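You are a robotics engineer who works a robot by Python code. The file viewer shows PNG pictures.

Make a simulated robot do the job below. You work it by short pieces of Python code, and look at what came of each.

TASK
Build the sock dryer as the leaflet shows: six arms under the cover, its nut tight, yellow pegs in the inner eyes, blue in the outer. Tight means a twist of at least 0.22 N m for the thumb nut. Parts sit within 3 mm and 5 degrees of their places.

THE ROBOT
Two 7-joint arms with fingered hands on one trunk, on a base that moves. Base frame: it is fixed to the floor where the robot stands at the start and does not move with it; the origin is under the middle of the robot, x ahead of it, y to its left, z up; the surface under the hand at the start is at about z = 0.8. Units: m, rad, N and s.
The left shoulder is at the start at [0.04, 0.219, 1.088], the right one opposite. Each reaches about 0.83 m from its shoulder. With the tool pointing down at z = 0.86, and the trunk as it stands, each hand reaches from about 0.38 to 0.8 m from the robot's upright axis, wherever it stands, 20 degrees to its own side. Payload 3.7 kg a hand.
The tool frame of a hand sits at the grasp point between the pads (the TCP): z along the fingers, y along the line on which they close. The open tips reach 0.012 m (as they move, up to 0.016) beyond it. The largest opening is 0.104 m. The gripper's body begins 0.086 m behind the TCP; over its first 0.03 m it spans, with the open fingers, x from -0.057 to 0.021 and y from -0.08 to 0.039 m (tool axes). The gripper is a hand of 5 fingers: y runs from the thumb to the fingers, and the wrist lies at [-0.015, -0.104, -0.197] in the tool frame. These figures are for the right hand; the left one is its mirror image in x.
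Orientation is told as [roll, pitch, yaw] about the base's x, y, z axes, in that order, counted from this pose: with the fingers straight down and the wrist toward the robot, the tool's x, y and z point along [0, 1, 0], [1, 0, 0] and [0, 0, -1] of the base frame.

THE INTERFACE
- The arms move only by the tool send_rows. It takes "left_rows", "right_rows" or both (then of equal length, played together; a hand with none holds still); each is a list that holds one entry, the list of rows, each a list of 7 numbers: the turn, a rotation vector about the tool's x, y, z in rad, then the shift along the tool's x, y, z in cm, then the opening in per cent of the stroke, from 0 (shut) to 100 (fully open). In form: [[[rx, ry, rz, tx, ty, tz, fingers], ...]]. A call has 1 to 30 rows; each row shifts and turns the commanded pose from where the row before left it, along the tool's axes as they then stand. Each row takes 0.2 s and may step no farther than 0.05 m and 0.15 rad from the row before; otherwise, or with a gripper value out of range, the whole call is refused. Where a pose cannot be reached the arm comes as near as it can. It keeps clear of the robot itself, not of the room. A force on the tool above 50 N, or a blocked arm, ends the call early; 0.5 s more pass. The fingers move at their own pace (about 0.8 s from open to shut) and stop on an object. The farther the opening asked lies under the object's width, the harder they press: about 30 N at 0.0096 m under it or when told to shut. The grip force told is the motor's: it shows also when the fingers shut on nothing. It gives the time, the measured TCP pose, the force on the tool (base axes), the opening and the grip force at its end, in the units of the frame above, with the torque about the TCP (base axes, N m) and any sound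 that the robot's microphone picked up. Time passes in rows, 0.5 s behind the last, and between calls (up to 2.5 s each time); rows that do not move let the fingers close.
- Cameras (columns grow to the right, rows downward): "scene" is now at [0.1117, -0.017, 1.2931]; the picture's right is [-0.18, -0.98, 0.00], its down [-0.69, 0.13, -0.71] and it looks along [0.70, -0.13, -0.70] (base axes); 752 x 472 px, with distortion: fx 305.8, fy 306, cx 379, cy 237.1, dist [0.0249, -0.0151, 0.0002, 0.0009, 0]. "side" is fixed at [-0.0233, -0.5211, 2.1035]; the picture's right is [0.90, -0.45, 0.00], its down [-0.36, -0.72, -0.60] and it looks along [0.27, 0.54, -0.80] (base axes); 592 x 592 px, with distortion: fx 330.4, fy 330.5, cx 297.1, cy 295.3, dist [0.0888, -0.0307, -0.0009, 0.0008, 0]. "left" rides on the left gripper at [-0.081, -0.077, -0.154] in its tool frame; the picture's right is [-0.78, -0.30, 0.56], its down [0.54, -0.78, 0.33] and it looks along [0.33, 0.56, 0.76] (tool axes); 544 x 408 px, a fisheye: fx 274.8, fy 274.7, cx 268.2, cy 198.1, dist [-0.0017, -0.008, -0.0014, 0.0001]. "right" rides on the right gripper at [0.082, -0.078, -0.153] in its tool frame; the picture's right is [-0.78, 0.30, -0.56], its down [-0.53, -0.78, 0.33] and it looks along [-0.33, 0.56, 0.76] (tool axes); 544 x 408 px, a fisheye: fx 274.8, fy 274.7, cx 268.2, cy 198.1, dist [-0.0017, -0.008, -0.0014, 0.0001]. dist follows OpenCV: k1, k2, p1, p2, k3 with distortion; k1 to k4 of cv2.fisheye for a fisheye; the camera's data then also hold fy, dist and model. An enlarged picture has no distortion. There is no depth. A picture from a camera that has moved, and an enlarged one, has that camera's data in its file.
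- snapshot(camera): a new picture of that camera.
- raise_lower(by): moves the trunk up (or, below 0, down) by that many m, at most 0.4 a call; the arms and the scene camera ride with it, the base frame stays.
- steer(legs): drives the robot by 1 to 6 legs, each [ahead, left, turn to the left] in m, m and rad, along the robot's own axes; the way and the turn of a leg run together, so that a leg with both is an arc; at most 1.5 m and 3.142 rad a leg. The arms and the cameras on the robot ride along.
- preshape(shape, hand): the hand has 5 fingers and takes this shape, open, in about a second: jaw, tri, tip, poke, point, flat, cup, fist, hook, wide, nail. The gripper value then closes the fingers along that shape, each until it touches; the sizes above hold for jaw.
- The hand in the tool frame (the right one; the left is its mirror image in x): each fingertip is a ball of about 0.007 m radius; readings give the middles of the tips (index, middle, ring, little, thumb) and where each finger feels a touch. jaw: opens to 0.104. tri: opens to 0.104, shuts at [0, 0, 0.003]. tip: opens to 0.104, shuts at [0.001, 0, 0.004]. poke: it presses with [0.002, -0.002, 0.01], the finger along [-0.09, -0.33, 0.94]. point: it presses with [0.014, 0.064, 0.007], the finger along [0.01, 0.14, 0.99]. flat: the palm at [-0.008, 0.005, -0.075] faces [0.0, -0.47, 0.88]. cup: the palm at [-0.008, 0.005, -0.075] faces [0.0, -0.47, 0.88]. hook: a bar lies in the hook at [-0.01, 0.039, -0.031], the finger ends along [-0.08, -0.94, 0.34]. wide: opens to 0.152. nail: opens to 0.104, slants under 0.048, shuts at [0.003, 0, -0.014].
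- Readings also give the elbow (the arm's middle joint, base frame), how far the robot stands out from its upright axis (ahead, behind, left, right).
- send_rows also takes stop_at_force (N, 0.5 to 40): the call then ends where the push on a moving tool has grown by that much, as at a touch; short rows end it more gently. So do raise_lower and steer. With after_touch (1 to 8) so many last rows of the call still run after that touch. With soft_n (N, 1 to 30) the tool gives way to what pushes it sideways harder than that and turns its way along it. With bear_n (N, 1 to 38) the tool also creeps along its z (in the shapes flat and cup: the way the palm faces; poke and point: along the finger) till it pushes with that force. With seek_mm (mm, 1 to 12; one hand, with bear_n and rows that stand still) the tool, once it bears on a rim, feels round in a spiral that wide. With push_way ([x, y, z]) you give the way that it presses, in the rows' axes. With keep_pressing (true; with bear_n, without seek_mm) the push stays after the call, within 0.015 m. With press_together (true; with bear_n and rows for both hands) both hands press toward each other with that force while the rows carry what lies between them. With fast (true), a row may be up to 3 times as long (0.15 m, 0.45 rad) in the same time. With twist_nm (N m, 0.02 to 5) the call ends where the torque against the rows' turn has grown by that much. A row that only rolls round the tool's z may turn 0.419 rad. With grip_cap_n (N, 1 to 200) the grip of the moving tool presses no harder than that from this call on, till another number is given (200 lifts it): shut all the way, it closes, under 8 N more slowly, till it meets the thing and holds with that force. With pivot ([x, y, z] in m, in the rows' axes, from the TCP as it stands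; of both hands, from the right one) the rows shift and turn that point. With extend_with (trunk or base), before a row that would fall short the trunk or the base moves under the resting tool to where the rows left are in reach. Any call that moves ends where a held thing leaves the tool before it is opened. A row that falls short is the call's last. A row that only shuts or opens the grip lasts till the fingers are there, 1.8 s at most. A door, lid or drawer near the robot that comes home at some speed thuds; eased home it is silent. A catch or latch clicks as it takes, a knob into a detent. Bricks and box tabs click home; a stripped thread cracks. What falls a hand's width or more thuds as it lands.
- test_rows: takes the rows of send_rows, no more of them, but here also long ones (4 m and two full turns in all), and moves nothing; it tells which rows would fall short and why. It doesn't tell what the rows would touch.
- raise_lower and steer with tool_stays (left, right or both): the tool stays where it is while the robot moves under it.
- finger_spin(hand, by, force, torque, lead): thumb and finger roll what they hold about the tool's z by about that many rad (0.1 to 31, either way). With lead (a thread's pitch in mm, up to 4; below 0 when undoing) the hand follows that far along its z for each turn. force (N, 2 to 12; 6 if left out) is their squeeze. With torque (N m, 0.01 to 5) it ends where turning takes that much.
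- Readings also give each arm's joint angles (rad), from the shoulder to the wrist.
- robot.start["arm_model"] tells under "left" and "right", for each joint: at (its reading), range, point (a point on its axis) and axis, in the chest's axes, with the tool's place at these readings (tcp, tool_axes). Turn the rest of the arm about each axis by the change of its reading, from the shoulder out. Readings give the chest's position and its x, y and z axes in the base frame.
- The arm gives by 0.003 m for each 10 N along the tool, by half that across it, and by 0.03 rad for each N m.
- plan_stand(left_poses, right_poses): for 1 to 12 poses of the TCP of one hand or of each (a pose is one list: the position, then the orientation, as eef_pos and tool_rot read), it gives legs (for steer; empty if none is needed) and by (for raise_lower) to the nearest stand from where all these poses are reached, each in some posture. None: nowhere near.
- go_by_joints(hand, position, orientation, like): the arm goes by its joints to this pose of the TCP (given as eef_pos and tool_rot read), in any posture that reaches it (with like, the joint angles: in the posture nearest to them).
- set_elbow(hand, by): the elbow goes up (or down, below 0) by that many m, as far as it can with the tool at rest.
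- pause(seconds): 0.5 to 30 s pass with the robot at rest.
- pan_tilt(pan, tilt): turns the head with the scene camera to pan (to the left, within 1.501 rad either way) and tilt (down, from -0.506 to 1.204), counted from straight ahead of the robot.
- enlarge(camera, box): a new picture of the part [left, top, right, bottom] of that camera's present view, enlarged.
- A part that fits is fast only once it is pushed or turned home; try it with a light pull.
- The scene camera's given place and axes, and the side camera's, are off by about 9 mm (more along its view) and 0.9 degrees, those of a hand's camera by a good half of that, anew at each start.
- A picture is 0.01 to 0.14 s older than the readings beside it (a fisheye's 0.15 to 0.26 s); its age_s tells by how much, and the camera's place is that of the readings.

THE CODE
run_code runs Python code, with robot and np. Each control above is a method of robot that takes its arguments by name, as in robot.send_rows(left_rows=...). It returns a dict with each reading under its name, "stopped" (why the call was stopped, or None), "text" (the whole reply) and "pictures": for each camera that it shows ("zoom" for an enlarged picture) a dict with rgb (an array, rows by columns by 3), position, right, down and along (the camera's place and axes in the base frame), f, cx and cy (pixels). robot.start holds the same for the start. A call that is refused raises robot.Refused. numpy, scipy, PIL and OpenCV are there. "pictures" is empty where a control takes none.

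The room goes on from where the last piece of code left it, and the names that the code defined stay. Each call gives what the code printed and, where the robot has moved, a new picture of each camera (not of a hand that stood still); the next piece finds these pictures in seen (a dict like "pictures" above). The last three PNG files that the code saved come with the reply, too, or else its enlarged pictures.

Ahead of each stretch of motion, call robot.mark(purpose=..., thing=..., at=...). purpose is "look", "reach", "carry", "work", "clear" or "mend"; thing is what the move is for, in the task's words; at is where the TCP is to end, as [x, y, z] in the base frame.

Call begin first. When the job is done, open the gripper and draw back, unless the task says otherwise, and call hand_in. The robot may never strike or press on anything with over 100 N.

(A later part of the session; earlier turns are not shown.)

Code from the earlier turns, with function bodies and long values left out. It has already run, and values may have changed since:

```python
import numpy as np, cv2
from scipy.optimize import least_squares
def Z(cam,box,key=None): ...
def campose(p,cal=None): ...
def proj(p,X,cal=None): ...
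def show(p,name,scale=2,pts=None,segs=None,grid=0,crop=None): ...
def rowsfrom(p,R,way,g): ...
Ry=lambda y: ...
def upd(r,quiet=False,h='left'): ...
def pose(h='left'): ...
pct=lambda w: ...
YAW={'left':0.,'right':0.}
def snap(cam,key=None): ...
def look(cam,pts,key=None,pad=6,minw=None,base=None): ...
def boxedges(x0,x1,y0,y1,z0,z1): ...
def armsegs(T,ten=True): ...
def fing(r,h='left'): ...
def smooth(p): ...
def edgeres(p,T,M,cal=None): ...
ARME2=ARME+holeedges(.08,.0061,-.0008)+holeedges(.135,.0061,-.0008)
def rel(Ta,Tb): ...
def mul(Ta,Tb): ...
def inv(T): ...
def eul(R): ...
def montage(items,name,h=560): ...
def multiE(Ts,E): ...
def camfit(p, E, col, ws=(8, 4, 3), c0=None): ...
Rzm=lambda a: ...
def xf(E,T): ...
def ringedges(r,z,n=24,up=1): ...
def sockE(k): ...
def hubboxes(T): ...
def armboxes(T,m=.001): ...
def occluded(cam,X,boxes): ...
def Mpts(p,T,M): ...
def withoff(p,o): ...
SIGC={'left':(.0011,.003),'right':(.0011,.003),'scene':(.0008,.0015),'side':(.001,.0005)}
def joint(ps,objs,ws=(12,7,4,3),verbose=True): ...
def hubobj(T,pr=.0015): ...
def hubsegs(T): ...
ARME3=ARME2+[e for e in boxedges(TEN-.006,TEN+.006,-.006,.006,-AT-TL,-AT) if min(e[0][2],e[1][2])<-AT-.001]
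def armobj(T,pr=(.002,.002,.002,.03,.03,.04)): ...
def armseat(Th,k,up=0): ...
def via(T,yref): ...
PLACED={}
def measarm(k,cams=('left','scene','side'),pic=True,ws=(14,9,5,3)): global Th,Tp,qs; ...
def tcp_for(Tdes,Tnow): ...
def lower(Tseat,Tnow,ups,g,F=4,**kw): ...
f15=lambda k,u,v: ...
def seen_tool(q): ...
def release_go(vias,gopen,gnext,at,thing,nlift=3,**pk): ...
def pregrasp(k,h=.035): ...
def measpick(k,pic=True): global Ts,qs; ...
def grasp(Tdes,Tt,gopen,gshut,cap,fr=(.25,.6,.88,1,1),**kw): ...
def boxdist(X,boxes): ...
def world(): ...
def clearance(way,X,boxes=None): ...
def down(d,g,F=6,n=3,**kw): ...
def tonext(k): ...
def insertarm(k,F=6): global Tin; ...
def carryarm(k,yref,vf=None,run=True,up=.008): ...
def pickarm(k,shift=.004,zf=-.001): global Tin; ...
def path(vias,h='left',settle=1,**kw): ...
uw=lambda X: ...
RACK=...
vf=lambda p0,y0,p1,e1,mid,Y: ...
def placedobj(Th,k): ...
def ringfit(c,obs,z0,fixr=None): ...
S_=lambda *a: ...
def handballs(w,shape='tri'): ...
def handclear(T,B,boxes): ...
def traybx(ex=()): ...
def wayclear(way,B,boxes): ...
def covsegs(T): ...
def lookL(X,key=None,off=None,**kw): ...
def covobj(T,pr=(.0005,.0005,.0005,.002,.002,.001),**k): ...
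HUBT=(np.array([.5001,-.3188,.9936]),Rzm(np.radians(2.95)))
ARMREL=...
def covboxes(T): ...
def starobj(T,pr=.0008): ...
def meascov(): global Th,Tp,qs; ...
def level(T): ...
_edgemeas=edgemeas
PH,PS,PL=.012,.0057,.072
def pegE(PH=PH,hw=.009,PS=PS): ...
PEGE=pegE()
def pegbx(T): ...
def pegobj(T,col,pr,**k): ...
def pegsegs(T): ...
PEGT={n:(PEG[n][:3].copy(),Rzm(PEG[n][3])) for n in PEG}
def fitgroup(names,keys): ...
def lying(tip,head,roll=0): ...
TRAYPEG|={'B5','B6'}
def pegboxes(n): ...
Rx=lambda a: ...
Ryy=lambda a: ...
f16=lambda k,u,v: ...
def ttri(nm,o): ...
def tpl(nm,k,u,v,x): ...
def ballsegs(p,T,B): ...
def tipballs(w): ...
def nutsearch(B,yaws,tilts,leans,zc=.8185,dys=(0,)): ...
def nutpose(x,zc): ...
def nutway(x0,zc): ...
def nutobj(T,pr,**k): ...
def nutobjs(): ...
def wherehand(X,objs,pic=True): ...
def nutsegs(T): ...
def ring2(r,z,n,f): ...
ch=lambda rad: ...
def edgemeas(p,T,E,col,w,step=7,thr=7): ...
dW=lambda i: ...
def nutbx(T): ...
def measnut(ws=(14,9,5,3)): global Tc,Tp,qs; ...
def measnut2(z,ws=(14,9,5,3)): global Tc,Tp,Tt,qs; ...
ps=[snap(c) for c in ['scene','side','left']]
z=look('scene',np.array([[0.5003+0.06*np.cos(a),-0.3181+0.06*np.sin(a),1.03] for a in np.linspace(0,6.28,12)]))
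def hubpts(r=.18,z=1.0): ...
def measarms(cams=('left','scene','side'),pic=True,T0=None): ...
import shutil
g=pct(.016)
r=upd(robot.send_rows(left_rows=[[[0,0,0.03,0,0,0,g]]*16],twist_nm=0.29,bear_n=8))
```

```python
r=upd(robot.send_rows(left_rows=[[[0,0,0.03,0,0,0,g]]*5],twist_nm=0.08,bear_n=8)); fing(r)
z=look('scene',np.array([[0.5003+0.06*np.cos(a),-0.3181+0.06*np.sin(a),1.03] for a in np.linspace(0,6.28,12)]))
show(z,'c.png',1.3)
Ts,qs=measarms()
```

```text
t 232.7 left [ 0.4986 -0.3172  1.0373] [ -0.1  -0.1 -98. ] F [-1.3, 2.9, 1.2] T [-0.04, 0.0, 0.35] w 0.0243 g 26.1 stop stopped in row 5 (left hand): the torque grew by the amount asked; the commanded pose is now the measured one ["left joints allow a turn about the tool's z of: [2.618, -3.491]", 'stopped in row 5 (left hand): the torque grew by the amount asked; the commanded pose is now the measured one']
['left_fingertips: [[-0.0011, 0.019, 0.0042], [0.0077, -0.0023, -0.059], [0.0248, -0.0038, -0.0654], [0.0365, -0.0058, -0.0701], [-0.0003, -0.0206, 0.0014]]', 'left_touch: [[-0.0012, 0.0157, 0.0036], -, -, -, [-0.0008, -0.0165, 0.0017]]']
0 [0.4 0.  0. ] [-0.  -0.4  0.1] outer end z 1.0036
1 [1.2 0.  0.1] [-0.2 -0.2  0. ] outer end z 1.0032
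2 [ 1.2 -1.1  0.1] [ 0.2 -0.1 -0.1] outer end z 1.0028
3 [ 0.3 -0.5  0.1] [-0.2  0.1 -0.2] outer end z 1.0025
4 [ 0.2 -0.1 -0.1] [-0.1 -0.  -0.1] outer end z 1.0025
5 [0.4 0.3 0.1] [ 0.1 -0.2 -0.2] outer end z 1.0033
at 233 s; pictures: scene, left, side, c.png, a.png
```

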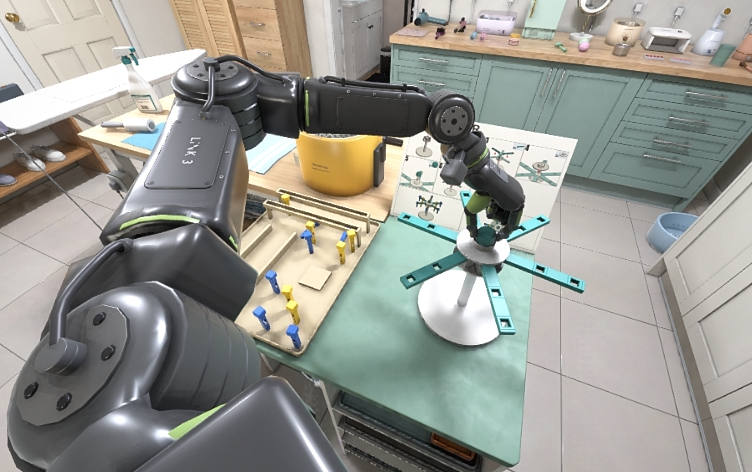

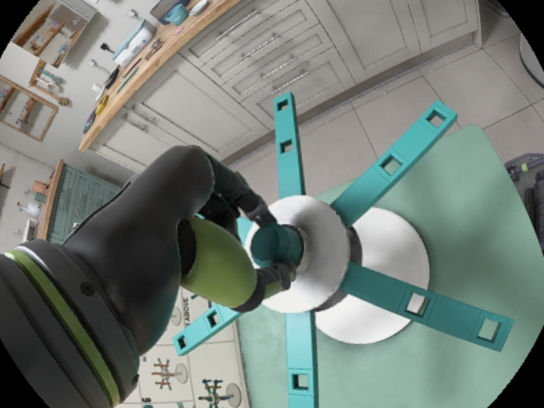

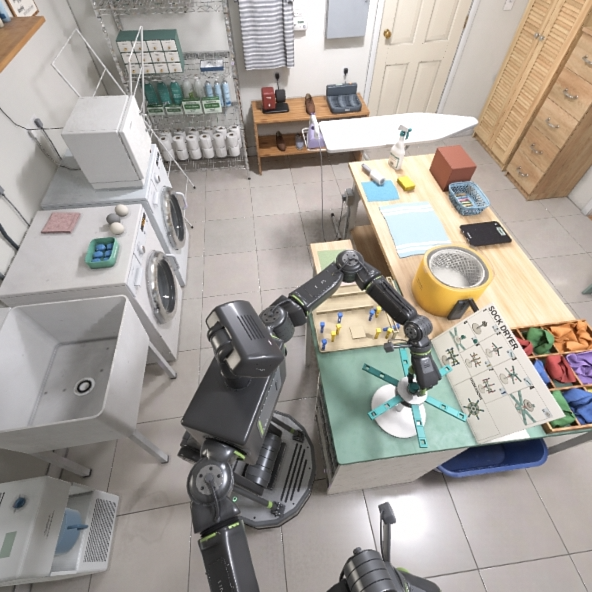

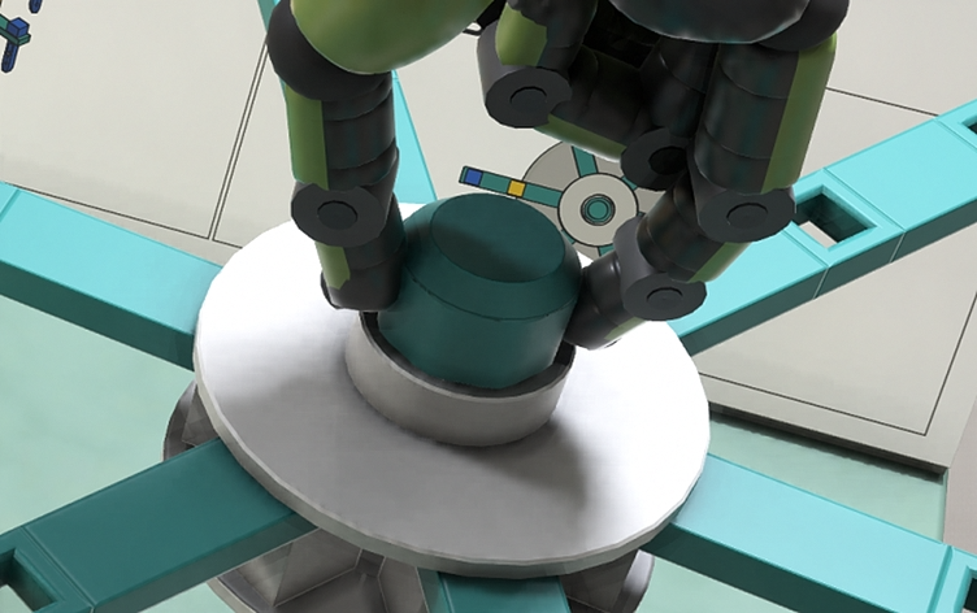

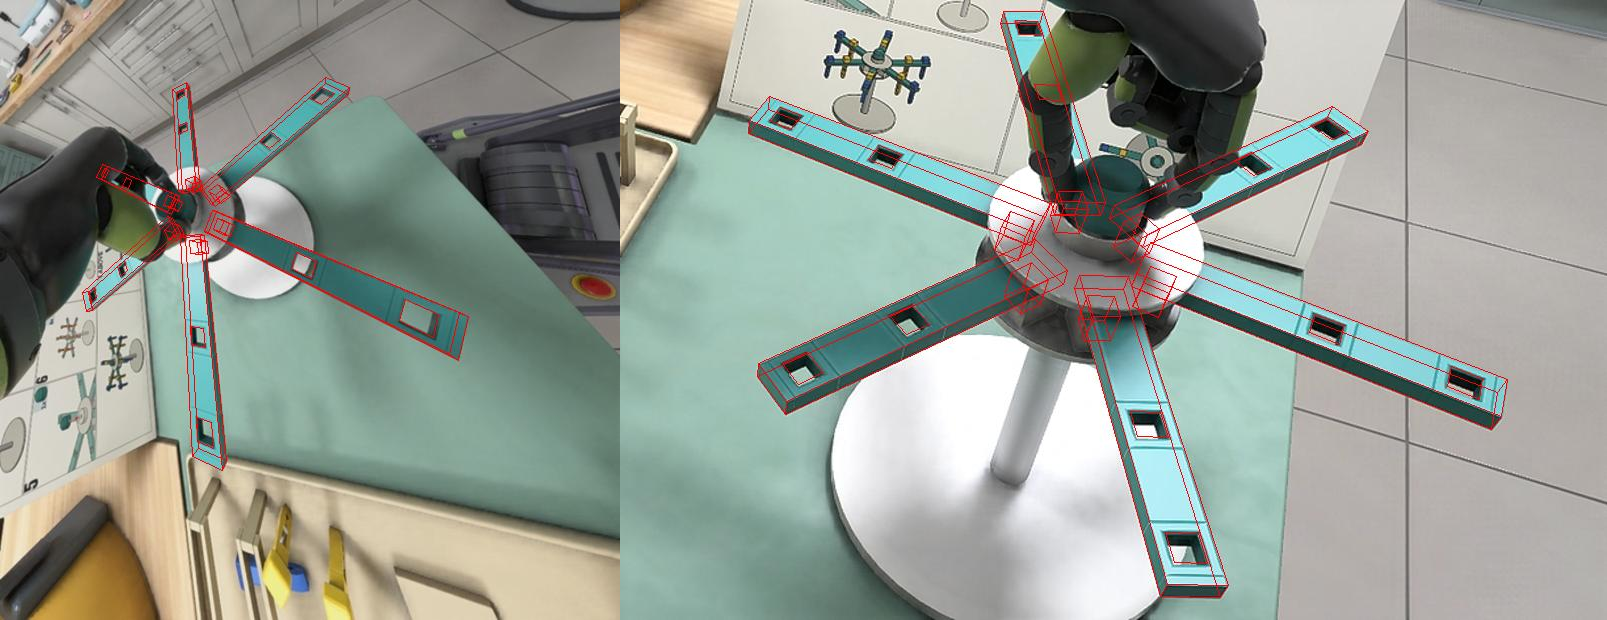

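```python
a=Z('scene',[400,185,460,225]); b=Z('scene',[390,120,580,260])
c=Z('side',[455,385,500,430]); d=Z('side',[432,335,482,385])
show(a,'a.png',1.5); show(c,'b.png',1.3); show(d,'c.png',1.3)
```

```text
at 233 s; pictures: a.png, b.png, c.png
```

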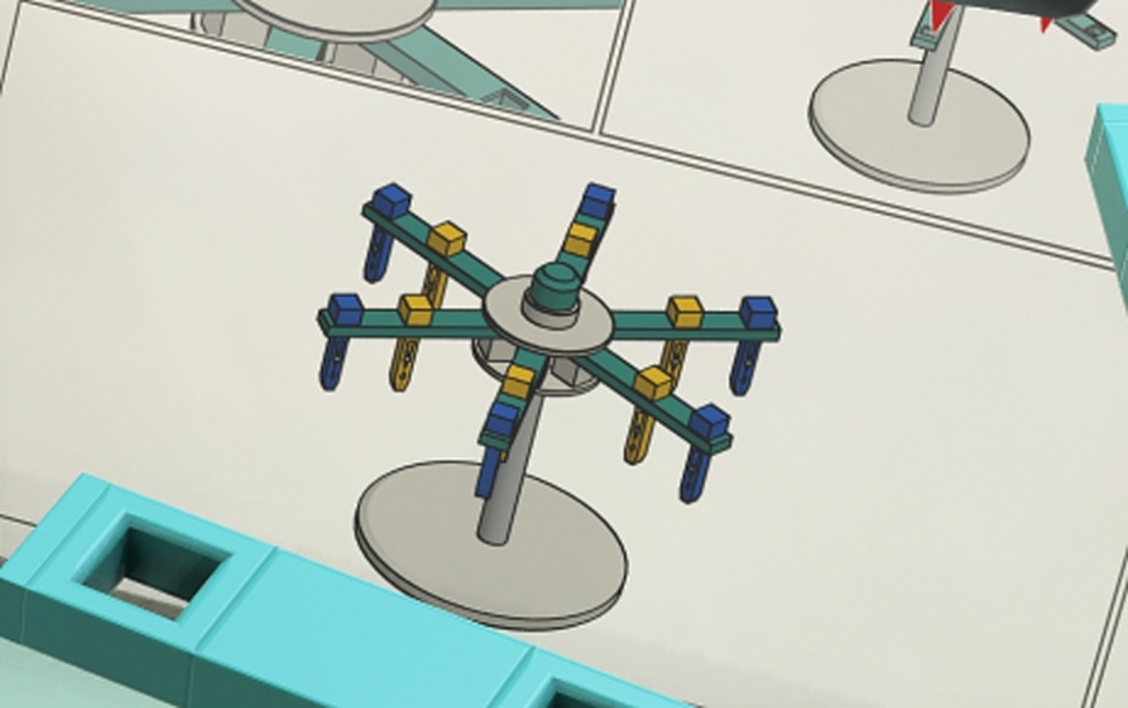

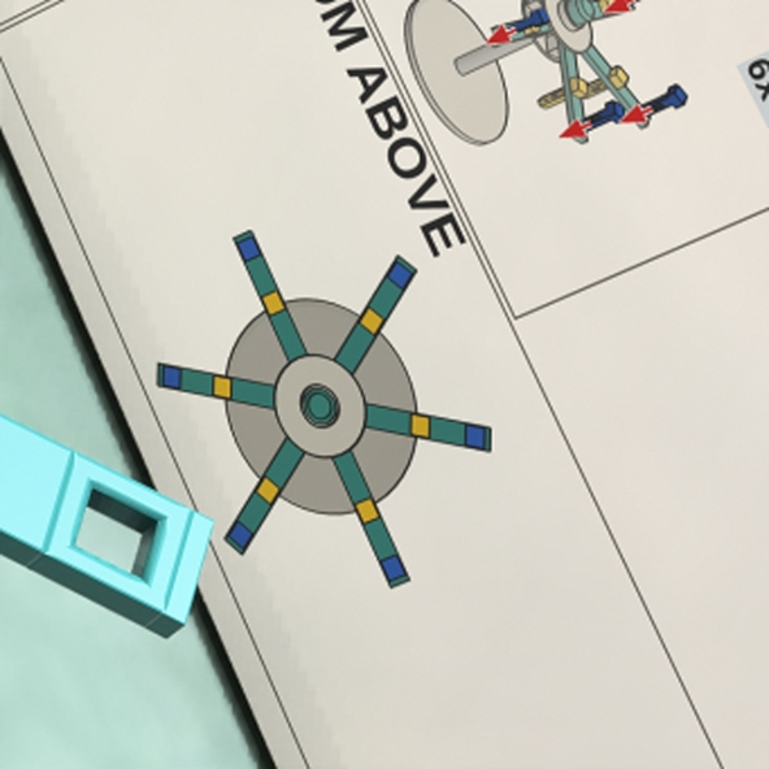

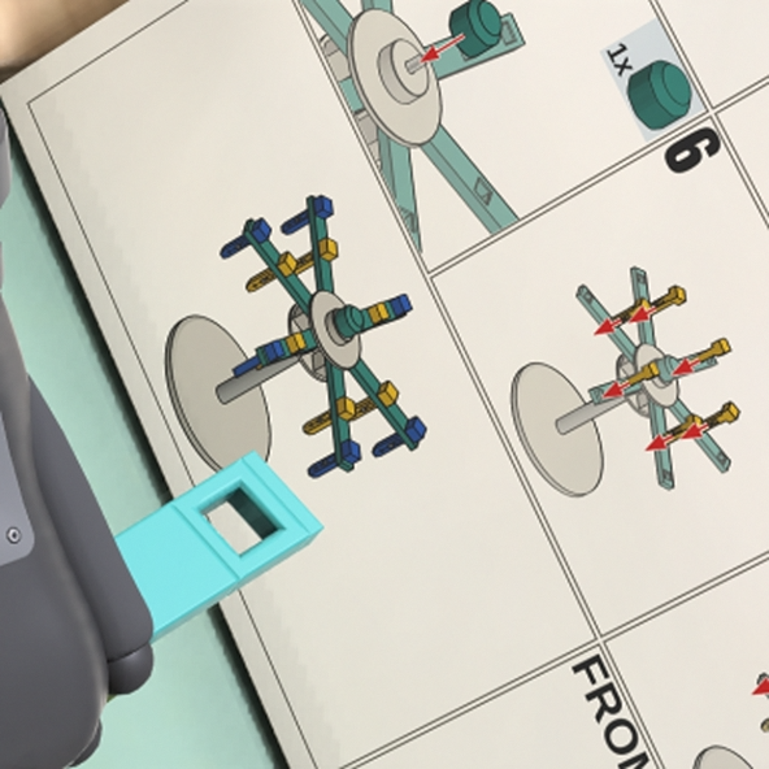

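```python
def pegpts(names): return np.concatenate([np.concatenate(pegsegs(PEGT[n])) for n in names])
a=look('scene',pegpts(['Y1','Y2','B1','B2','B3'])); b=look('scene',pegpts(['Y3','Y4','Y5','B4'])); c=look('left',pegpts(['Y3','Y4','Y5','B4']))
show(a,'a.png',1.5); show(b,'b.png',1.5); show(c,'c.png',1.5)
```

```text
at 233 s; pictures: a.png, b.png, c.png
```

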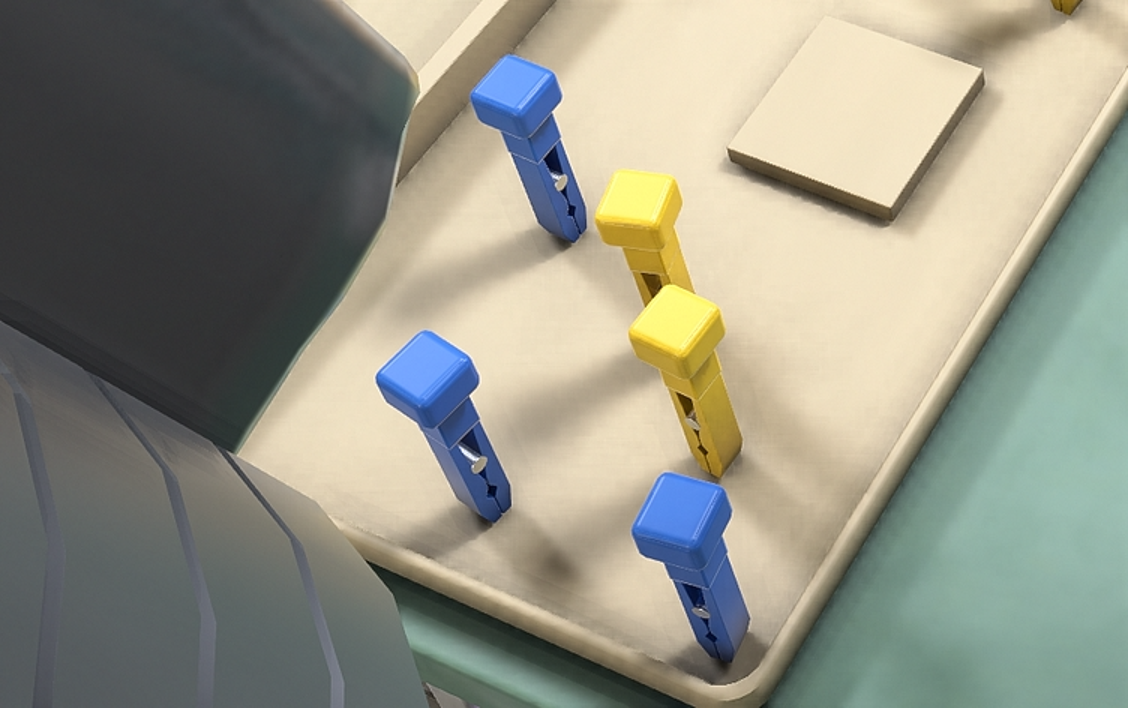

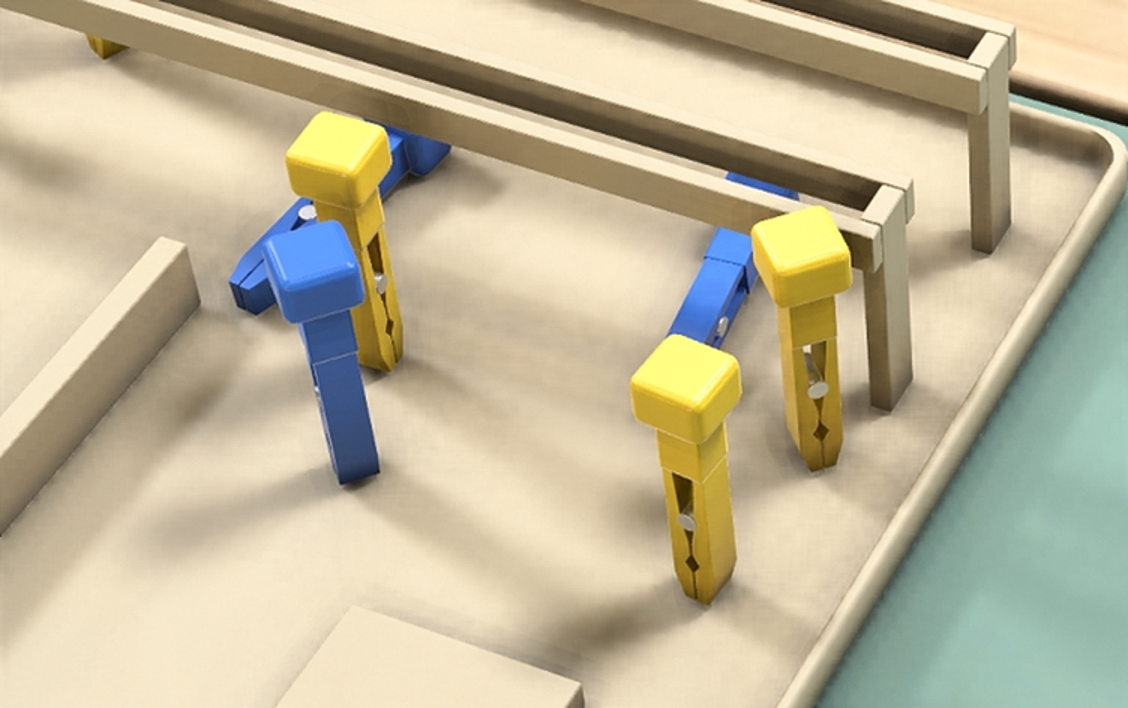

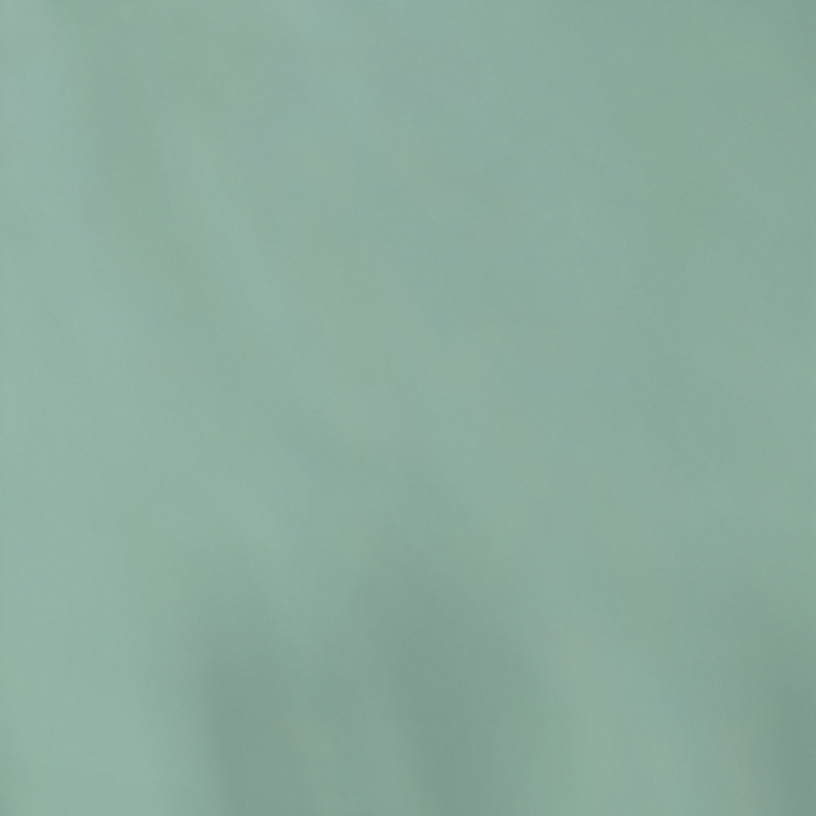

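```python
print(PH,PS,PL,len(PEGE)); 
for e in PEGE: print([np.round(np.array(x)*(1000 if i<2 else 1),1).tolist() for i,x in enumerate(e)])
print(YAW,TRAYPEG,PLACED)
print({n:(T[0].round(4).tolist(),eul(T[1]).tolist()) for n,T in PEGT.items()})
```

```text
0.012 0.0057 0.072 16
[[-9.0, -9.0, -12.0], [9.0, -9.0, -12.0], [-0.0, -1.0, -0.0], [-0.0, -0.0, -1.0], 0.0]
[[-9.0, -9.0, -12.0], [-9.0, 9.0, -12.0], [-1.0, -0.0, -0.0], [-0.0, -0.0, -1.0], 0.0]
[[-9.0, -9.0, -12.0], [-9.0, -9.0, 0.0], [-1.0, -0.0, -0.0], [-0.0, -1.0, -0.0], 0.0]
[[-9.0, -9.0, 0.0], [9.0, -9.0, 0.0], [-0.0, -1.0, -0.0], [0.0, 0.0, 1.0], 0.0]
[[-9.0, -9.0, 0.0], [-9.0, 9.0, 0.0], [-1.0, -0.0, -0.0], [0.0, 0.0, 1.0], 0.0]
[[-9.0, 9.0, -12.0], [-9.0, 9.0, 0.0], [-1.0, -0.0, -0.0], [0.0, 1.0, 0.0], 0.0]
[[-9.0, 9.0, -12.0], [9.0, 9.0, -12.0], [0.0, 1.0, 0.0], [-0.0, -0.0, -1.0], 0.0]
[[9.0, -9.0, -12.0], [9.0, 9.0, -12.0], [1.0, 0.0, 0.0], [-0.0, -0.0, -1.0], 0.0]
[[9.0, -9.0, -12.0], [9.0, -9.0, 0.0], [1.0, 0.0, 0.0], [-0.0, -1.0, -0.0], 0.0]
[[-9.0, 9.0, 0.0], [9.0, 9.0, 0.0], [0.0, 1.0, 0.0], [0.0, 0.0, 1.0], 0.0]
[[9.0, -9.0, 0.0], [9.0, 9.0, 0.0], [1.0, 0.0, 0.0], [0.0, 0.0, 1.0], 0.0]
[[9.0, 9.0, -12.0], [9.0, 9.0, 0.0], [1.0, 0.0, 0.0], [0.0, 1.0, 0.0], 0.0]
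[[-5.7, -5.7, -61.0], [-5.7, -5.7, -12.0], [-1.0, -0.0, -0.0], [-0.0, -1.0, -0.0], 0.0]
[[-5.7, 5.7, -61.0], [-5.7, 5.7, -12.0], [-1.0, -0.0, -0.0], [0.0, 1.0, 0.0], 0.0]
[[5.7, -5.7, -61.0], [5.7, -5.7, -12.0], [1.0, 0.0, 0.0], [-0.0, -1.0, -0.0], 0.0]
[[5.7, 5.7, -61.0], [5.7, 5.7, -12.0], [1.0, 0.0, 0.0], [0.0, 1.0, 0.0], 0.0]
{'left': -63, 'right': -44} {'B2', 'Y6', 'Y2', 'B1', 'Y1', 'Y5', 'Y3', 'B6', 'B4', 'Y4', 'B3', 'B5'} {3: 0, 1: 0, 5: 0, 0: 0, 2: 0, 4: 0}
{'B1': ([0.5036, 0.1194, 0.8767], [0.0, 0.0, -22.1]), 'B2': ([0.4098, 0.1132, 0.8766], [0.0, 0.0, -28.2]), 'B3': ([0.3749, 0.0356, 0.8763], [0.0, 0.0, -11.5]), 'Y1': ([0.467, 0.0728, 0.8766], [0.0, 0.0, -3.2]), 'Y2': ([0.4285, 0.0517, 0.8766], [0.0, 0.0, -22.7]), 'Y3': ([0.6736, 0.0697, 0.8771], [0.0, 0.0, -14.4]), 'B4': ([0.6374, 0.0669, 0.8764], [0.0, -0.0, 23.0]), 'Y4': ([0.6073, -0.0229, 0.8766], [0.0, 0.0, -23.7]), 'Y5': ([0.6505, -0.0429, 0.8764], [-0.0, -0.0, 22.9]), 'Y6': ([0.7847, 0.1672, 0.8767], [0.0, -0.0, 43.7]), 'B5': ([0.7539, 0.0739, 0.8135], [0.0, 87.3, -25.4]), 'B6': ([0.7316, -0.021, 0.8135], [-0.0, 87.4, -12.8])}
at 233 s; pictures: none, as the robot has not moved
```

```python
PIN={'Y1':0,'Y2':0,'Y3':90,'Y4':0,'Y5':0,'Y6':0,'B1':90,'B2':90,'B3':0,'B4':-90}
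PEG0=dict(PEGT)
for n,a in PIN.items(): PEGT[n]=(PEG0[n][0],PEG0[n][1]@Rzm(np.radians(a)))
def pegsegs2(T,PX=.0057,PY=.0057,NK=.0057,zn=.026,zt=.064,ty=.0025):
    S=[np.array([e[0],e[1]]) for e in boxedges(-.009,.009,-.009,.009,-PH,0)+boxedges(-NK,NK,-NK,NK,-zn,-PH)]
    for sx in(-1,1):
        S.append(np.array([[sx*PX,-PY,-zn],[sx*PX,-PY,-zt],[sx*PX,-ty,-PL],[sx*PX,ty,-PL],[sx*PX,PY,-zt],[sx*PX,PY,-zn]]))
    for sy in(-1,1): S+= [np.array([[-PX,sy*ty,-PL],[PX,sy*ty,-PL]])]
    S.append(np.array([[-PX-.004,0,-.04],[PX+.004,0,-.04]]))
    S=sum([[s[i:i+2] for i in range(len(s)-1)] for s in S],[])
    return [s@T[1].T+T[0] for s in S]
L=[]
for n in ['Y4','Y5','B4','B2','Y6']:
    p=look('scene',np.concatenate(pegsegs(PEGT[n])),minw=(26,40),pad=3)
    Ts,qs,C=joint([p],[pegobj(PEGT[n],n[0],[.0005,.0005,.0002,.001,.001,.03])],ws=(6,4,3),verbose=0)
    L.append((qs[0],dict(segs=pegsegs2(Ts[0]))))
montage(L[:3],'a.png',800); montage(L[3:],'b.png',800); montage([(l[0],{}) for l in L[:3]],'c.png',800)
```

```text
at 233 s; pictures: none, as the robot has not moved
```

```python
from PIL import Image
print([l[0]['rgb'].shape for l in L],Image.open('a.png').size)
montage(L[:3],'a.png',640); montage(L[3:],'b.png',640); montage([(l[0],{}) for l in L[:3]],'c.png',640); print(Image.open('a.png').size)
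```

```text
[(472, 752, 3), (472, 752, 3), (472, 752, 3), (472, 752, 3), (472, 752, 3)] (3822, 800)
(3057, 640)
at 233 s; pictures: none, as the robot has not moved
```

```python
def crop(p,X,pad=25):
    uv=proj(p,np.array(X)); H_,W_=p['rgb'].shape[:2]
    x0,y0=np.clip(uv.min(0)-pad,0,[W_-30,H_-30]).astype(int); x1,y1=np.clip(uv.max(0)+pad,[x0+30,y0+30],[W_,H_]).astype(int)
    q={k:v for k,v in p.items() if not isinstance(v,np.ndarray) or v.ndim<2}; q['rgb']=p['rgb'][y0:y1,x0:x1].copy(); q['cx']=p['cx']-x0; q['cy']=p['cy']-y0
    return q
def mont(L,name,h=600):
    asp=sum(p['rgb'].shape[1]/p['rgb'].shape[0] for p,_ in L); montage(L,name,int(min(h,1850/asp)))
L2=[(crop(p,np.concatenate(d['segs'])),d) for p,d in L]
mont(L2,'a.png',800); mont([(l[0],{}) for l in L2],'b.png',800)
```

```text
at 233 s; pictures: a.png, b.png
```

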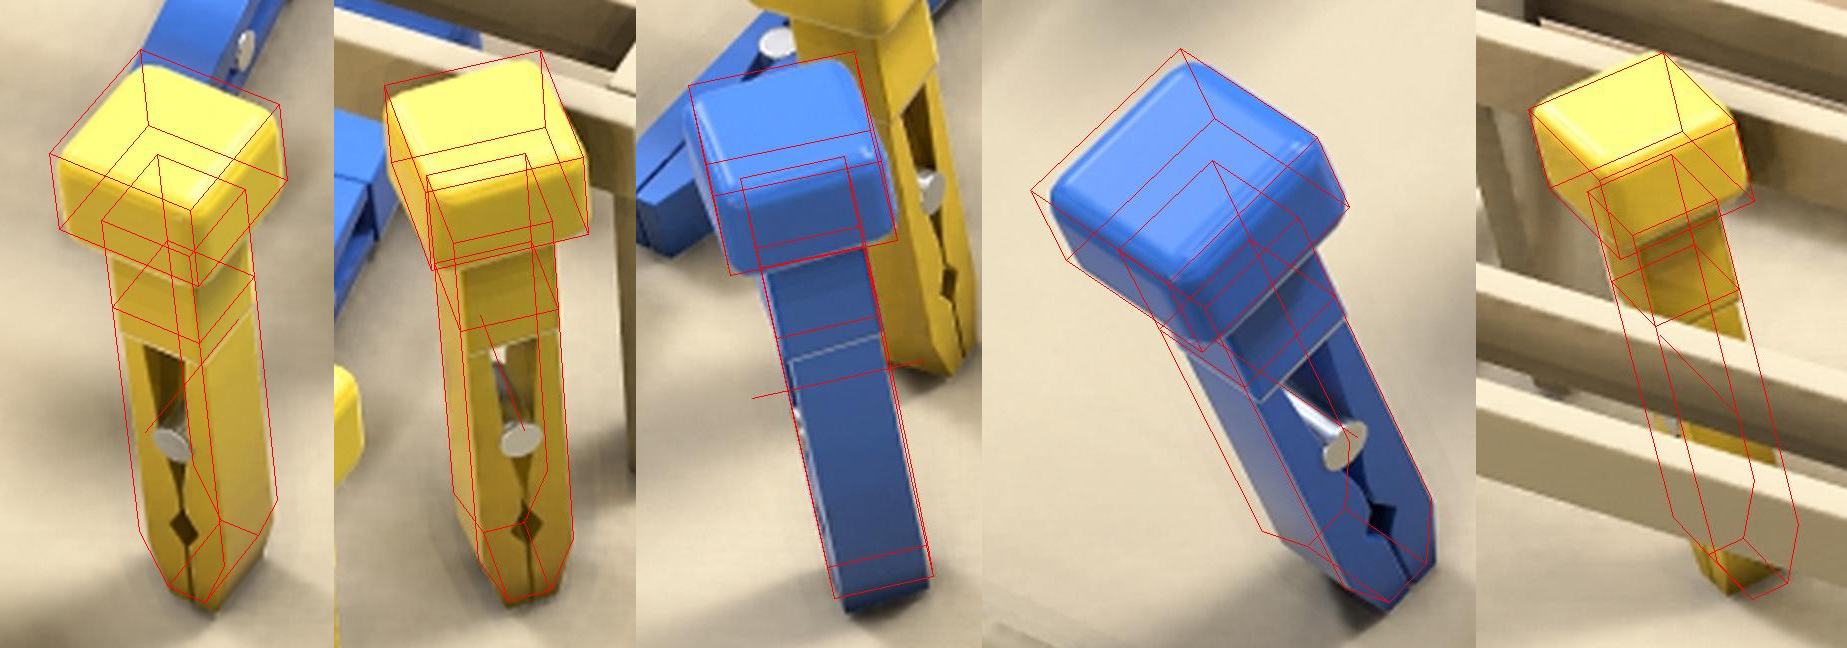

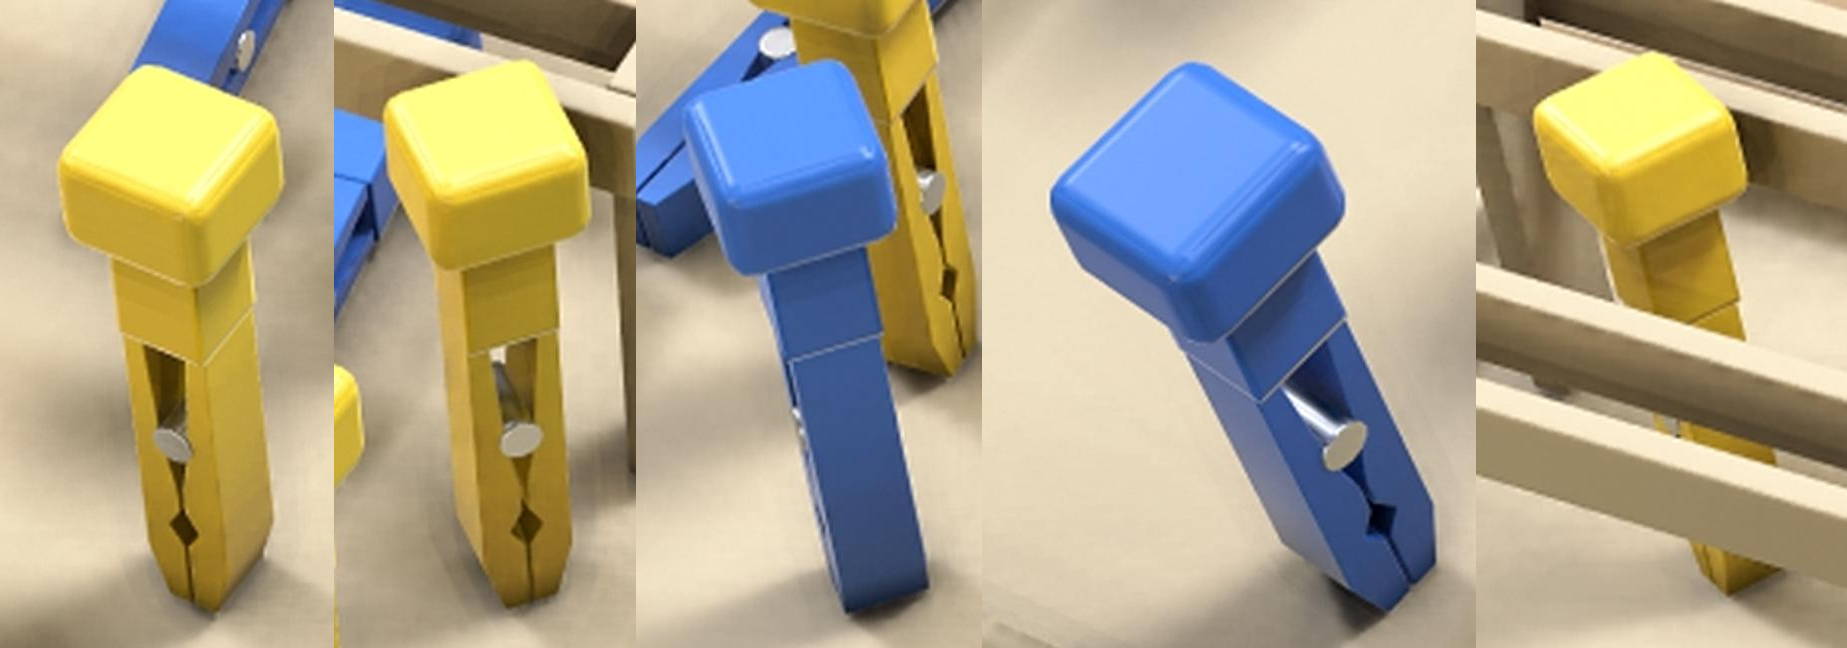

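```python
print(SIGC,len(ARME2),len(ARME3))
for e in ARME2: print([np.round(np.array(x)*(1000 if i<2 else 1),1).tolist() for i,x in enumerate(e)])
```

```text
{'left': (0.0014, 0.0035), 'right': (0.0011, 0.003), 'scene': (0.0008, 0.0015), 'side': (0.001, 0.0005)} 20 28
[[0.0, -11.0, -9.0], [150.0, -11.0, -9.0], [-0.0, -1.0, -0.0], [-0.0, -0.0, -1.0]]
[[0.0, -11.0, -9.0], [0.0, 11.0, -9.0], [-1.0, -0.0, -0.0], [-0.0, -0.0, -1.0]]
[[0.0, -11.0, -9.0], [0.0, -11.0, 0.0], [-1.0, -0.0, -0.0], [-0.0, -1.0, -0.0]]
[[0.0, -11.0, 0.0], [150.0, -11.0, 0.0], [-0.0, -1.0, -0.0], [0.0, 0.0, 1.0]]
[[0.0, -11.0, 0.0], [0.0, 11.0, 0.0], [-1.0, -0.0, -0.0], [0.0, 0.0, 1.0]]
[[0.0, 11.0, -9.0], [0.0, 11.0, 0.0], [-1.0, -0.0, -0.0], [0.0, 1.0, 0.0]]
[[0.0, 11.0, -9.0], [150.0, 11.0, -9.0], [0.0, 1.0, 0.0], [-0.0, -0.0, -1.0]]
[[150.0, -11.0, -9.0], [150.0, 11.0, -9.0], [1.0, 0.0, 0.0], [-0.0, -0.0, -1.0]]
[[150.0, -11.0, -9.0], [150.0, -11.0, 0.0], [1.0, 0.0, 0.0], [-0.0, -1.0, -0.0]]
[[0.0, 11.0, 0.0], [150.0, 11.0, 0.0], [0.0, 1.0, 0.0], [0.0, 0.0, 1.0]]
[[150.0, -11.0, 0.0], [150.0, 11.0, 0.0], [1.0, 0.0, 0.0], [0.0, 0.0, 1.0]]
[[150.0, 11.0, -9.0], [150.0, 11.0, 0.0], [1.0, 0.0, 0.0], [0.0, 1.0, 0.0]]
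[[73.9, -6.1, -0.8], [86.1, -6.1, -0.8], [0.0, 0.0, 1.0], [0.0, 1.0, 0.0]]
[[86.1, -6.1, -0.8], [86.1, 6.1, -0.8], [0.0, 0.0, 1.0], [-1.0, 0.0, 0.0]]
[[86.1, 6.1, -0.8], [73.9, 6.1, -0.8], [0.0, 0.0, 1.0], [0.0, -1.0, 0.0]]
[[73.9, 6.1, -0.8], [73.9, -6.1, -0.8], [0.0, 0.0, 1.0], [1.0, 0.0, 0.0]]
[[128.9, -6.1, -0.8], [141.1, -6.1, -0.8], [0.0, 0.0, 1.0], [0.0, 1.0, 0.0]]
[[141.1, -6.1, -0.8], [141.1, 6.1, -0.8], [0.0, 0.0, 1.0], [-1.0, 0.0, 0.0]]
[[141.1, 6.1, -0.8], [128.9, 6.1, -0.8], [0.0, 0.0, 1.0], [0.0, -1.0, 0.0]]
[[128.9, 6.1, -0.8], [128.9, -6.1, -0.8], [0.0, 0.0, 1.0], [1.0, 0.0, 0.0]]
at 233 s; pictures: none, as the robot has not moved
```

```python
def mkpegE(q):
    hh,ph,rr,nk,zn,px,py,zt,ty,pl=np.array(q)/1000; ex,ey,ezz=np.eye(3); A=np.array
    E=[tuple(e)+(rr,) for e in boxedges(-hh,hh,-hh,hh,-ph,0)]
    for sx in(-1,1):
        for sy in(-1,1):
            nt=A([0,sy*(pl-zt),-(py-ty)]); nt/=np.linalg.norm(nt)
            E.append((A([sx*nk,sy*nk,-zn]),A([sx*nk,sy*nk,-ph]),sx*ex,sy*ey,0.))
            E.append((A([sx*px,sy*py,-zt]),A([sx*px,sy*py,-zn]),sx*ex,sy*ey,0.))
            E.append((A([sx*px,sy*ty,-pl]),A([sx*px,sy*py,-zt]),sx*ex,nt,0.))
    for s in(-1,1):
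        nt=A([0,s*(pl-zt),-(py-ty)]); nt/=np.linalg.norm(nt)
        E.append((A([-px,s*ty,-pl]),A([px,s*ty,-pl]),nt,-ezz,0.)); E.append((A([s*px,-ty,-pl]),A([s*px,ty,-pl]),s*ex,-ezz,0.))
    return E
def sil(e,cam,force=False):
    a,b,n1,n2,r_=e; v=cam-(a+b)/2; v/=np.linalg.norm(v)
    if (n1@v)*(n2@v)>0 and not force: return None
    t=(b-a)/np.linalg.norm(b-a); n=np.cross(t,v); n/=np.linalg.norm(n); n*=np.sign(n@(n1+n2)); o=-r_*(n1+n2)+r_*n
    return (a+o+t*r_*.6,b+o-t*r_*.6,v,n-.01*v-v*(n@v))
names=['Y4','Y5','B4','B2','B1','B3','Y2','Y1']
PIC={n:[look('scene',np.concatenate(pegsegs(PEGT[n])),minw=(26,40),pad=3),look('side',np.concatenate(pegsegs(PEGT[n])),minw=(26,26),pad=3)] for n in names}
PIC={n:[crop(p,np.concatenate(pegsegs(PEGT[n])),60) for p in v] for n,v in PIC.items()}
q=np.array([9,12,1.5,5.7,29,5,5.7,64,2.8,72.5]); q0=q.copy(); xs={n:np.zeros(6) for n in names}
PB={n:PEGT[n] for n in names}
def Tn(n,x): return (PB[n][0]+np.r_[x[:3]]/1000,Rzm(np.radians(x[3]))@PB[n][1])
for w in(12,8,5,4):
    E=mkpegE(q); D=[]
    for i,n in enumerate(names):
        for j,p in enumerate(PIC[n]):
            smooth(p); T=Tn(n,xs[n]); T=(T[0]+(np.r_[xs[n][4:6],0]/1000 if j else 0),T[1]); cam=T[1].T@(campose(p)[0]-T[0])
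            for k,e in enumerate(E):
                s=sil(e,cam)
                if s is None: continue
                M=_edgemeas(p,T,[s],n[0],w,8,7)
                if len(M): M=M[~occluded(campose(p)[0],Mpts(p,T,M),[(T,np.array([-.0082,-.0082,-.0115]),np.array([.0082,.0082,-.001]))] if k>=12 else [(T,np.array([-.0057,-.0057,-.03]),np.array([.0057,.0057,-.012]))])]
                if len(M): D.append((i,j,k,cam,M))
    def f(x):
        E=mkpegE(x[:10]); r=[]
        for i,j,k,cam,M in D:
            n=names[i]; y=x[10+6*i:16+6*i]; T=Tn(n,y); T=(T[0]+(np.r_[y[4:6],0]/1000 if j else 0),T[1]); s=sil(E[k],cam,True); M2=M.copy(); M2[:,:3]=s[0]; M2[:,3:6]=s[1]
            r.append(edgeres(PIC[n][j],T,M2))
        r=np.concatenate(r); fs=max(w/5,.8)
        Y=x[10:].reshape(-1,6); return np.r_[np.sign(r)*fs*np.sqrt(np.log1p((r/fs)**2))/2,(x[:10]-q0)/[1,1,1,1,.3,1,1,2,1,2],(Y/[1,1,.7,3,.7,.7]).ravel()]
    s=least_squares(f,np.r_[q,np.concatenate([xs[n] for n in names])],max_nfev=6); q=s.x[:10]
    for i,n in enumerate(names): xs[n]=s.x[10+6*i:16+6*i]
    print(w,q.round(2),np.median(np.abs(s.fun))*2)
for n in names: print(n,xs[n].round(2))
```

```text
12 [ 9.32 14.07  2.58  5.47 29.    4.85  5.41 66.79  2.47 74.29] 0.3352560676908208
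8 [ 9.36 14.15  2.66  5.45 29.    4.87  5.42 67.17  2.67 74.4 ] 0.26840353423300906
5 [ 9.36 14.12  2.64  5.45 29.    4.89  5.42 66.77  2.85 74.3 ] 0.2380012093335547
4 [ 9.34 14.06  2.56  5.45 29.    4.88  5.42 66.29  3.08 74.27] 0.2274209622837254
Y4 [-0.01  0.16 -0.07 -0.5   0.08 -0.15]
Y5 [ 0.05  0.16  0.1   4.39  0.09 -0.14]
B4 [ 0.05  0.25  0.11  4.45 -0.17 -0.05]
B2 [-0.14  0.05 -0.03  0.19  0.19 -0.42]
B1 [-0.08  0.16 -0.05  1.35  0.04 -0.33]
B3 [-0.27  0.24 -0.06  0.28  0.08 -0.58]
Y2 [ 0.28  0.05 -0.1   0.2   0.12 -0.48]
Y1 [-0.18  0.14 -0.17 -0.67  0.11 -0.36]
at 233 s; pictures: 577_zoom.png, 579_zoom.png, 581_zoom.png
```

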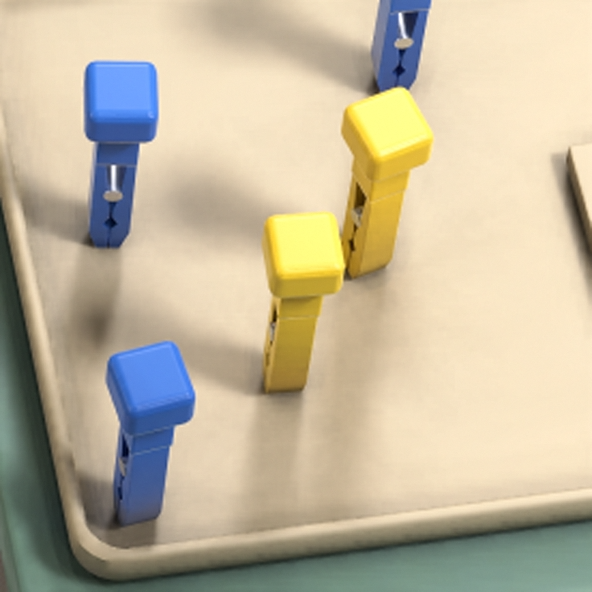

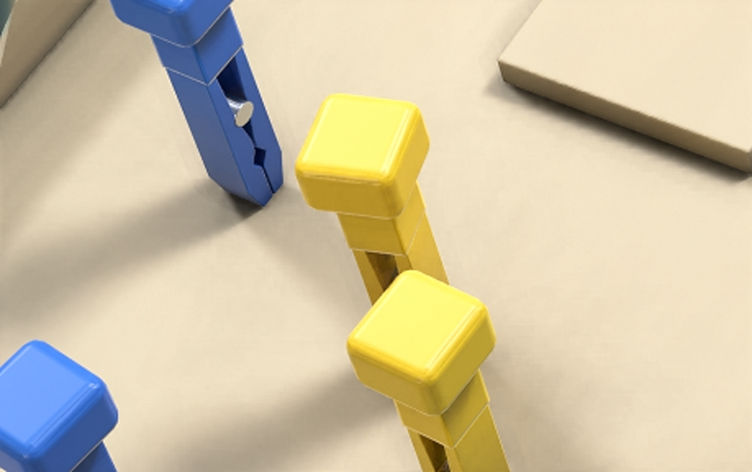

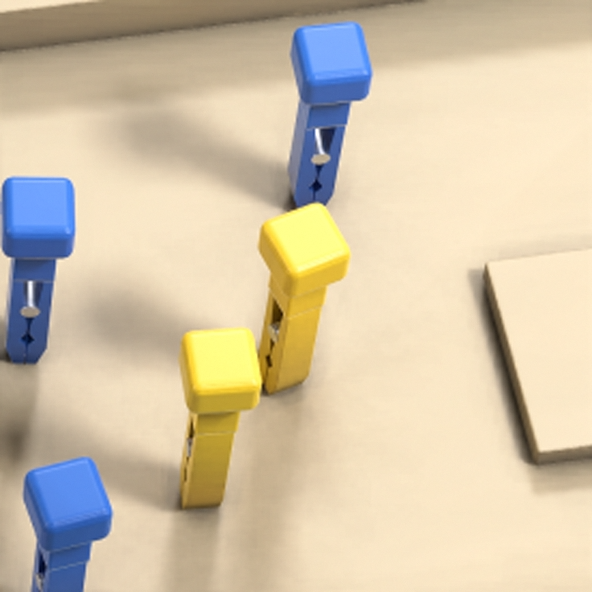

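```python
PQ=q.copy(); PEGE=mkpegE(PQ); PH=.014; PL=.0743; PS=.0055
for n in names: PEGT[n]=Tn(n,xs[n])
PEGT['Y6']=(PEGT['Y6'][0],PEGT['Y6'][1]@Rzm(np.pi/2))
def pegsegs(T):
    return [np.array([e[0],e[1]])@T[1].T+T[0] for e in PEGE]
def pegbx(T): return [(T,np.array([-.008,-.008,-PH+.0012]),np.array([.008,.008,-.0012])),(T,np.array([-.0044,-.0048,-.066]),np.array([.0044,.0048,-PH]))]
def pegboxT(T): return [(T,np.array([-.0094,-.0094,-PH]),np.array([.0094,.0094,0])),(T,np.array([-.0055,-.0055,-PL]),np.array([.0055,.0055,-PH]))]
def pegboxes(n): return pegboxT(PEGT[n])
for n in ['Y3','Y6']:
    X=np.concatenate(pegsegs(PEGT[n])); ps=[look('scene',X,minw=(26,40),pad=3),look('side',X,minw=(26,26),pad=3)]
    Ts,qs,C=joint(ps,[pegobj(PEGT[n],'Y',[.001,.001,.0003,.001,.001,.08])],ws=(10,6,4,3),verbose=2); PEGT[n]=Ts[0]
    mont([(crop(p,X),dict(segs=pegsegs(Ts[0]))) for p in qs],n+'.png',400)
HUBT=(HUBT[0]+[0.0001,0.0004,0],HUBT[1])
EYE={'Y':.080,'B':.135}
def eyeseat(Th,k,c,up=0,flip=False):   # peg frame (x = pin, across the arm) when seated
    return mul(armseat(Th,k),(np.array([EYE[c],0,PH+up]),Rzm(np.pi/2+(np.pi if flip else 0))))
HUNG={}
def world(skip=None):
    B=hubboxes(HUBT)+sum([armboxes(armseat(HUBT,j),0) for j in range(6)],[])+sum([pegboxes(n) for n in TRAYPEG if n!=skip],[])+RACK
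    B+=[((HUBT[0],Rzm(a)),np.array([-.044,-.02,.009]),np.array([.044,.02,.017])) for a in(0,np.pi/4,np.pi/2,3*np.pi/4)]+[(HUBT,np.array([-.018,-.018,.017]),np.array([.018,.018,.052]))]
    return B+sum([pegboxT(eyeseat(HUBT,k,c)) for (k,c) in HUNG],[])
GZ=-.0013
def reach(T):
    p,R=pose(); t=robot.test_rows(left_rows=[rowsfrom(p,R,[T],50)])['text'].split('\n')[0]; return t
for n in ['Y1','Y2','Y3','Y4','Y5','Y6','B1','B2','B3','B4']:
    y0=eul(PEGT[n][1])[2]; out=[]
    for d in(-270,-180,-90,0,90,180):
        y=y0+d
        if not -100<y<100: continue
        T=(PEGT[n][0]+[0,0,GZ],Ry(y)); c=handclear(T,tipballs(.032),world(n)); t=reach(T)
        out.append((round(y),'along' if d%180==0 else 'across',int(c*1000),'short' if 'fall short' in t and not t.startswith('no ') else 'ok'))
    print(n,PEGT[n][0].round(4),out)
```

```text
[('Y', 'scene', 143, 0.26), ('Y', 'side', 128, 0.27)]
  d [([0.4, -0.0, 0.0], [-0.0, -0.01, -1.28]), ([-0.1, -0.0, 0.0], [0.0, 0.02, 0.0]), ([-0.3, 0.1, -0.1], [0.0, 0.01, 0.0])]
  [('Y', 'scene', 115, 0.29)]
  d [([0.2, 0.1, 0.0], [0.0, -0.0, 2.69]), ([-0.2, -0.0, -0.2], [-0.01, 0.04, 0.0]), ([0.0, 0.0, 0.0], [0.0, 0.0, 0.0])]
Y1 [0.4669 0.073  0.8765] [(-94, 'across', 15, 'ok'), (-4, 'along', 6, 'ok'), (86, 'across', 16, 'short')]
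Y2 [0.4288 0.0517 0.8765] [(-22, 'along', 14, 'ok'), (68, 'across', 9, 'ok')]
Y3 [0.6739 0.0697 0.8771] [(-16, 'across', -5, 'ok'), (74, 'along', 15, 'ok')]
Y4 [ 0.6073 -0.0228  0.8766] [(-24, 'along', 0, 'ok'), (66, 'across', 32, 'ok')]
Y5 [ 0.6505 -0.0428  0.8765] [(-63, 'across', -3, 'ok'), (27, 'along', -4, 'ok')]
Y6 [0.7849 0.1673 0.8768] [(-44, 'along', -5, 'short'), (46, 'across', 0, 'ok')]
B1 [0.5035 0.1196 0.8767] [(-21, 'across', 38, 'ok'), (69, 'along', 9, 'ok')]
B2 [0.4096 0.1133 0.8766] [(-28, 'across', 20, 'ok'), (62, 'along', 27, 'short')]
B3 [0.3746 0.0359 0.8763] [(-11, 'along', 15, 'short'), (79, 'across', 30, 'short')]
B4 [0.6375 0.0672 0.8765] [(-63, 'along', 13, 'ok'), (27, 'across', -3, 'ok')]
at 233 s; pictures: scene, side, Y3.png, Y6.png
```

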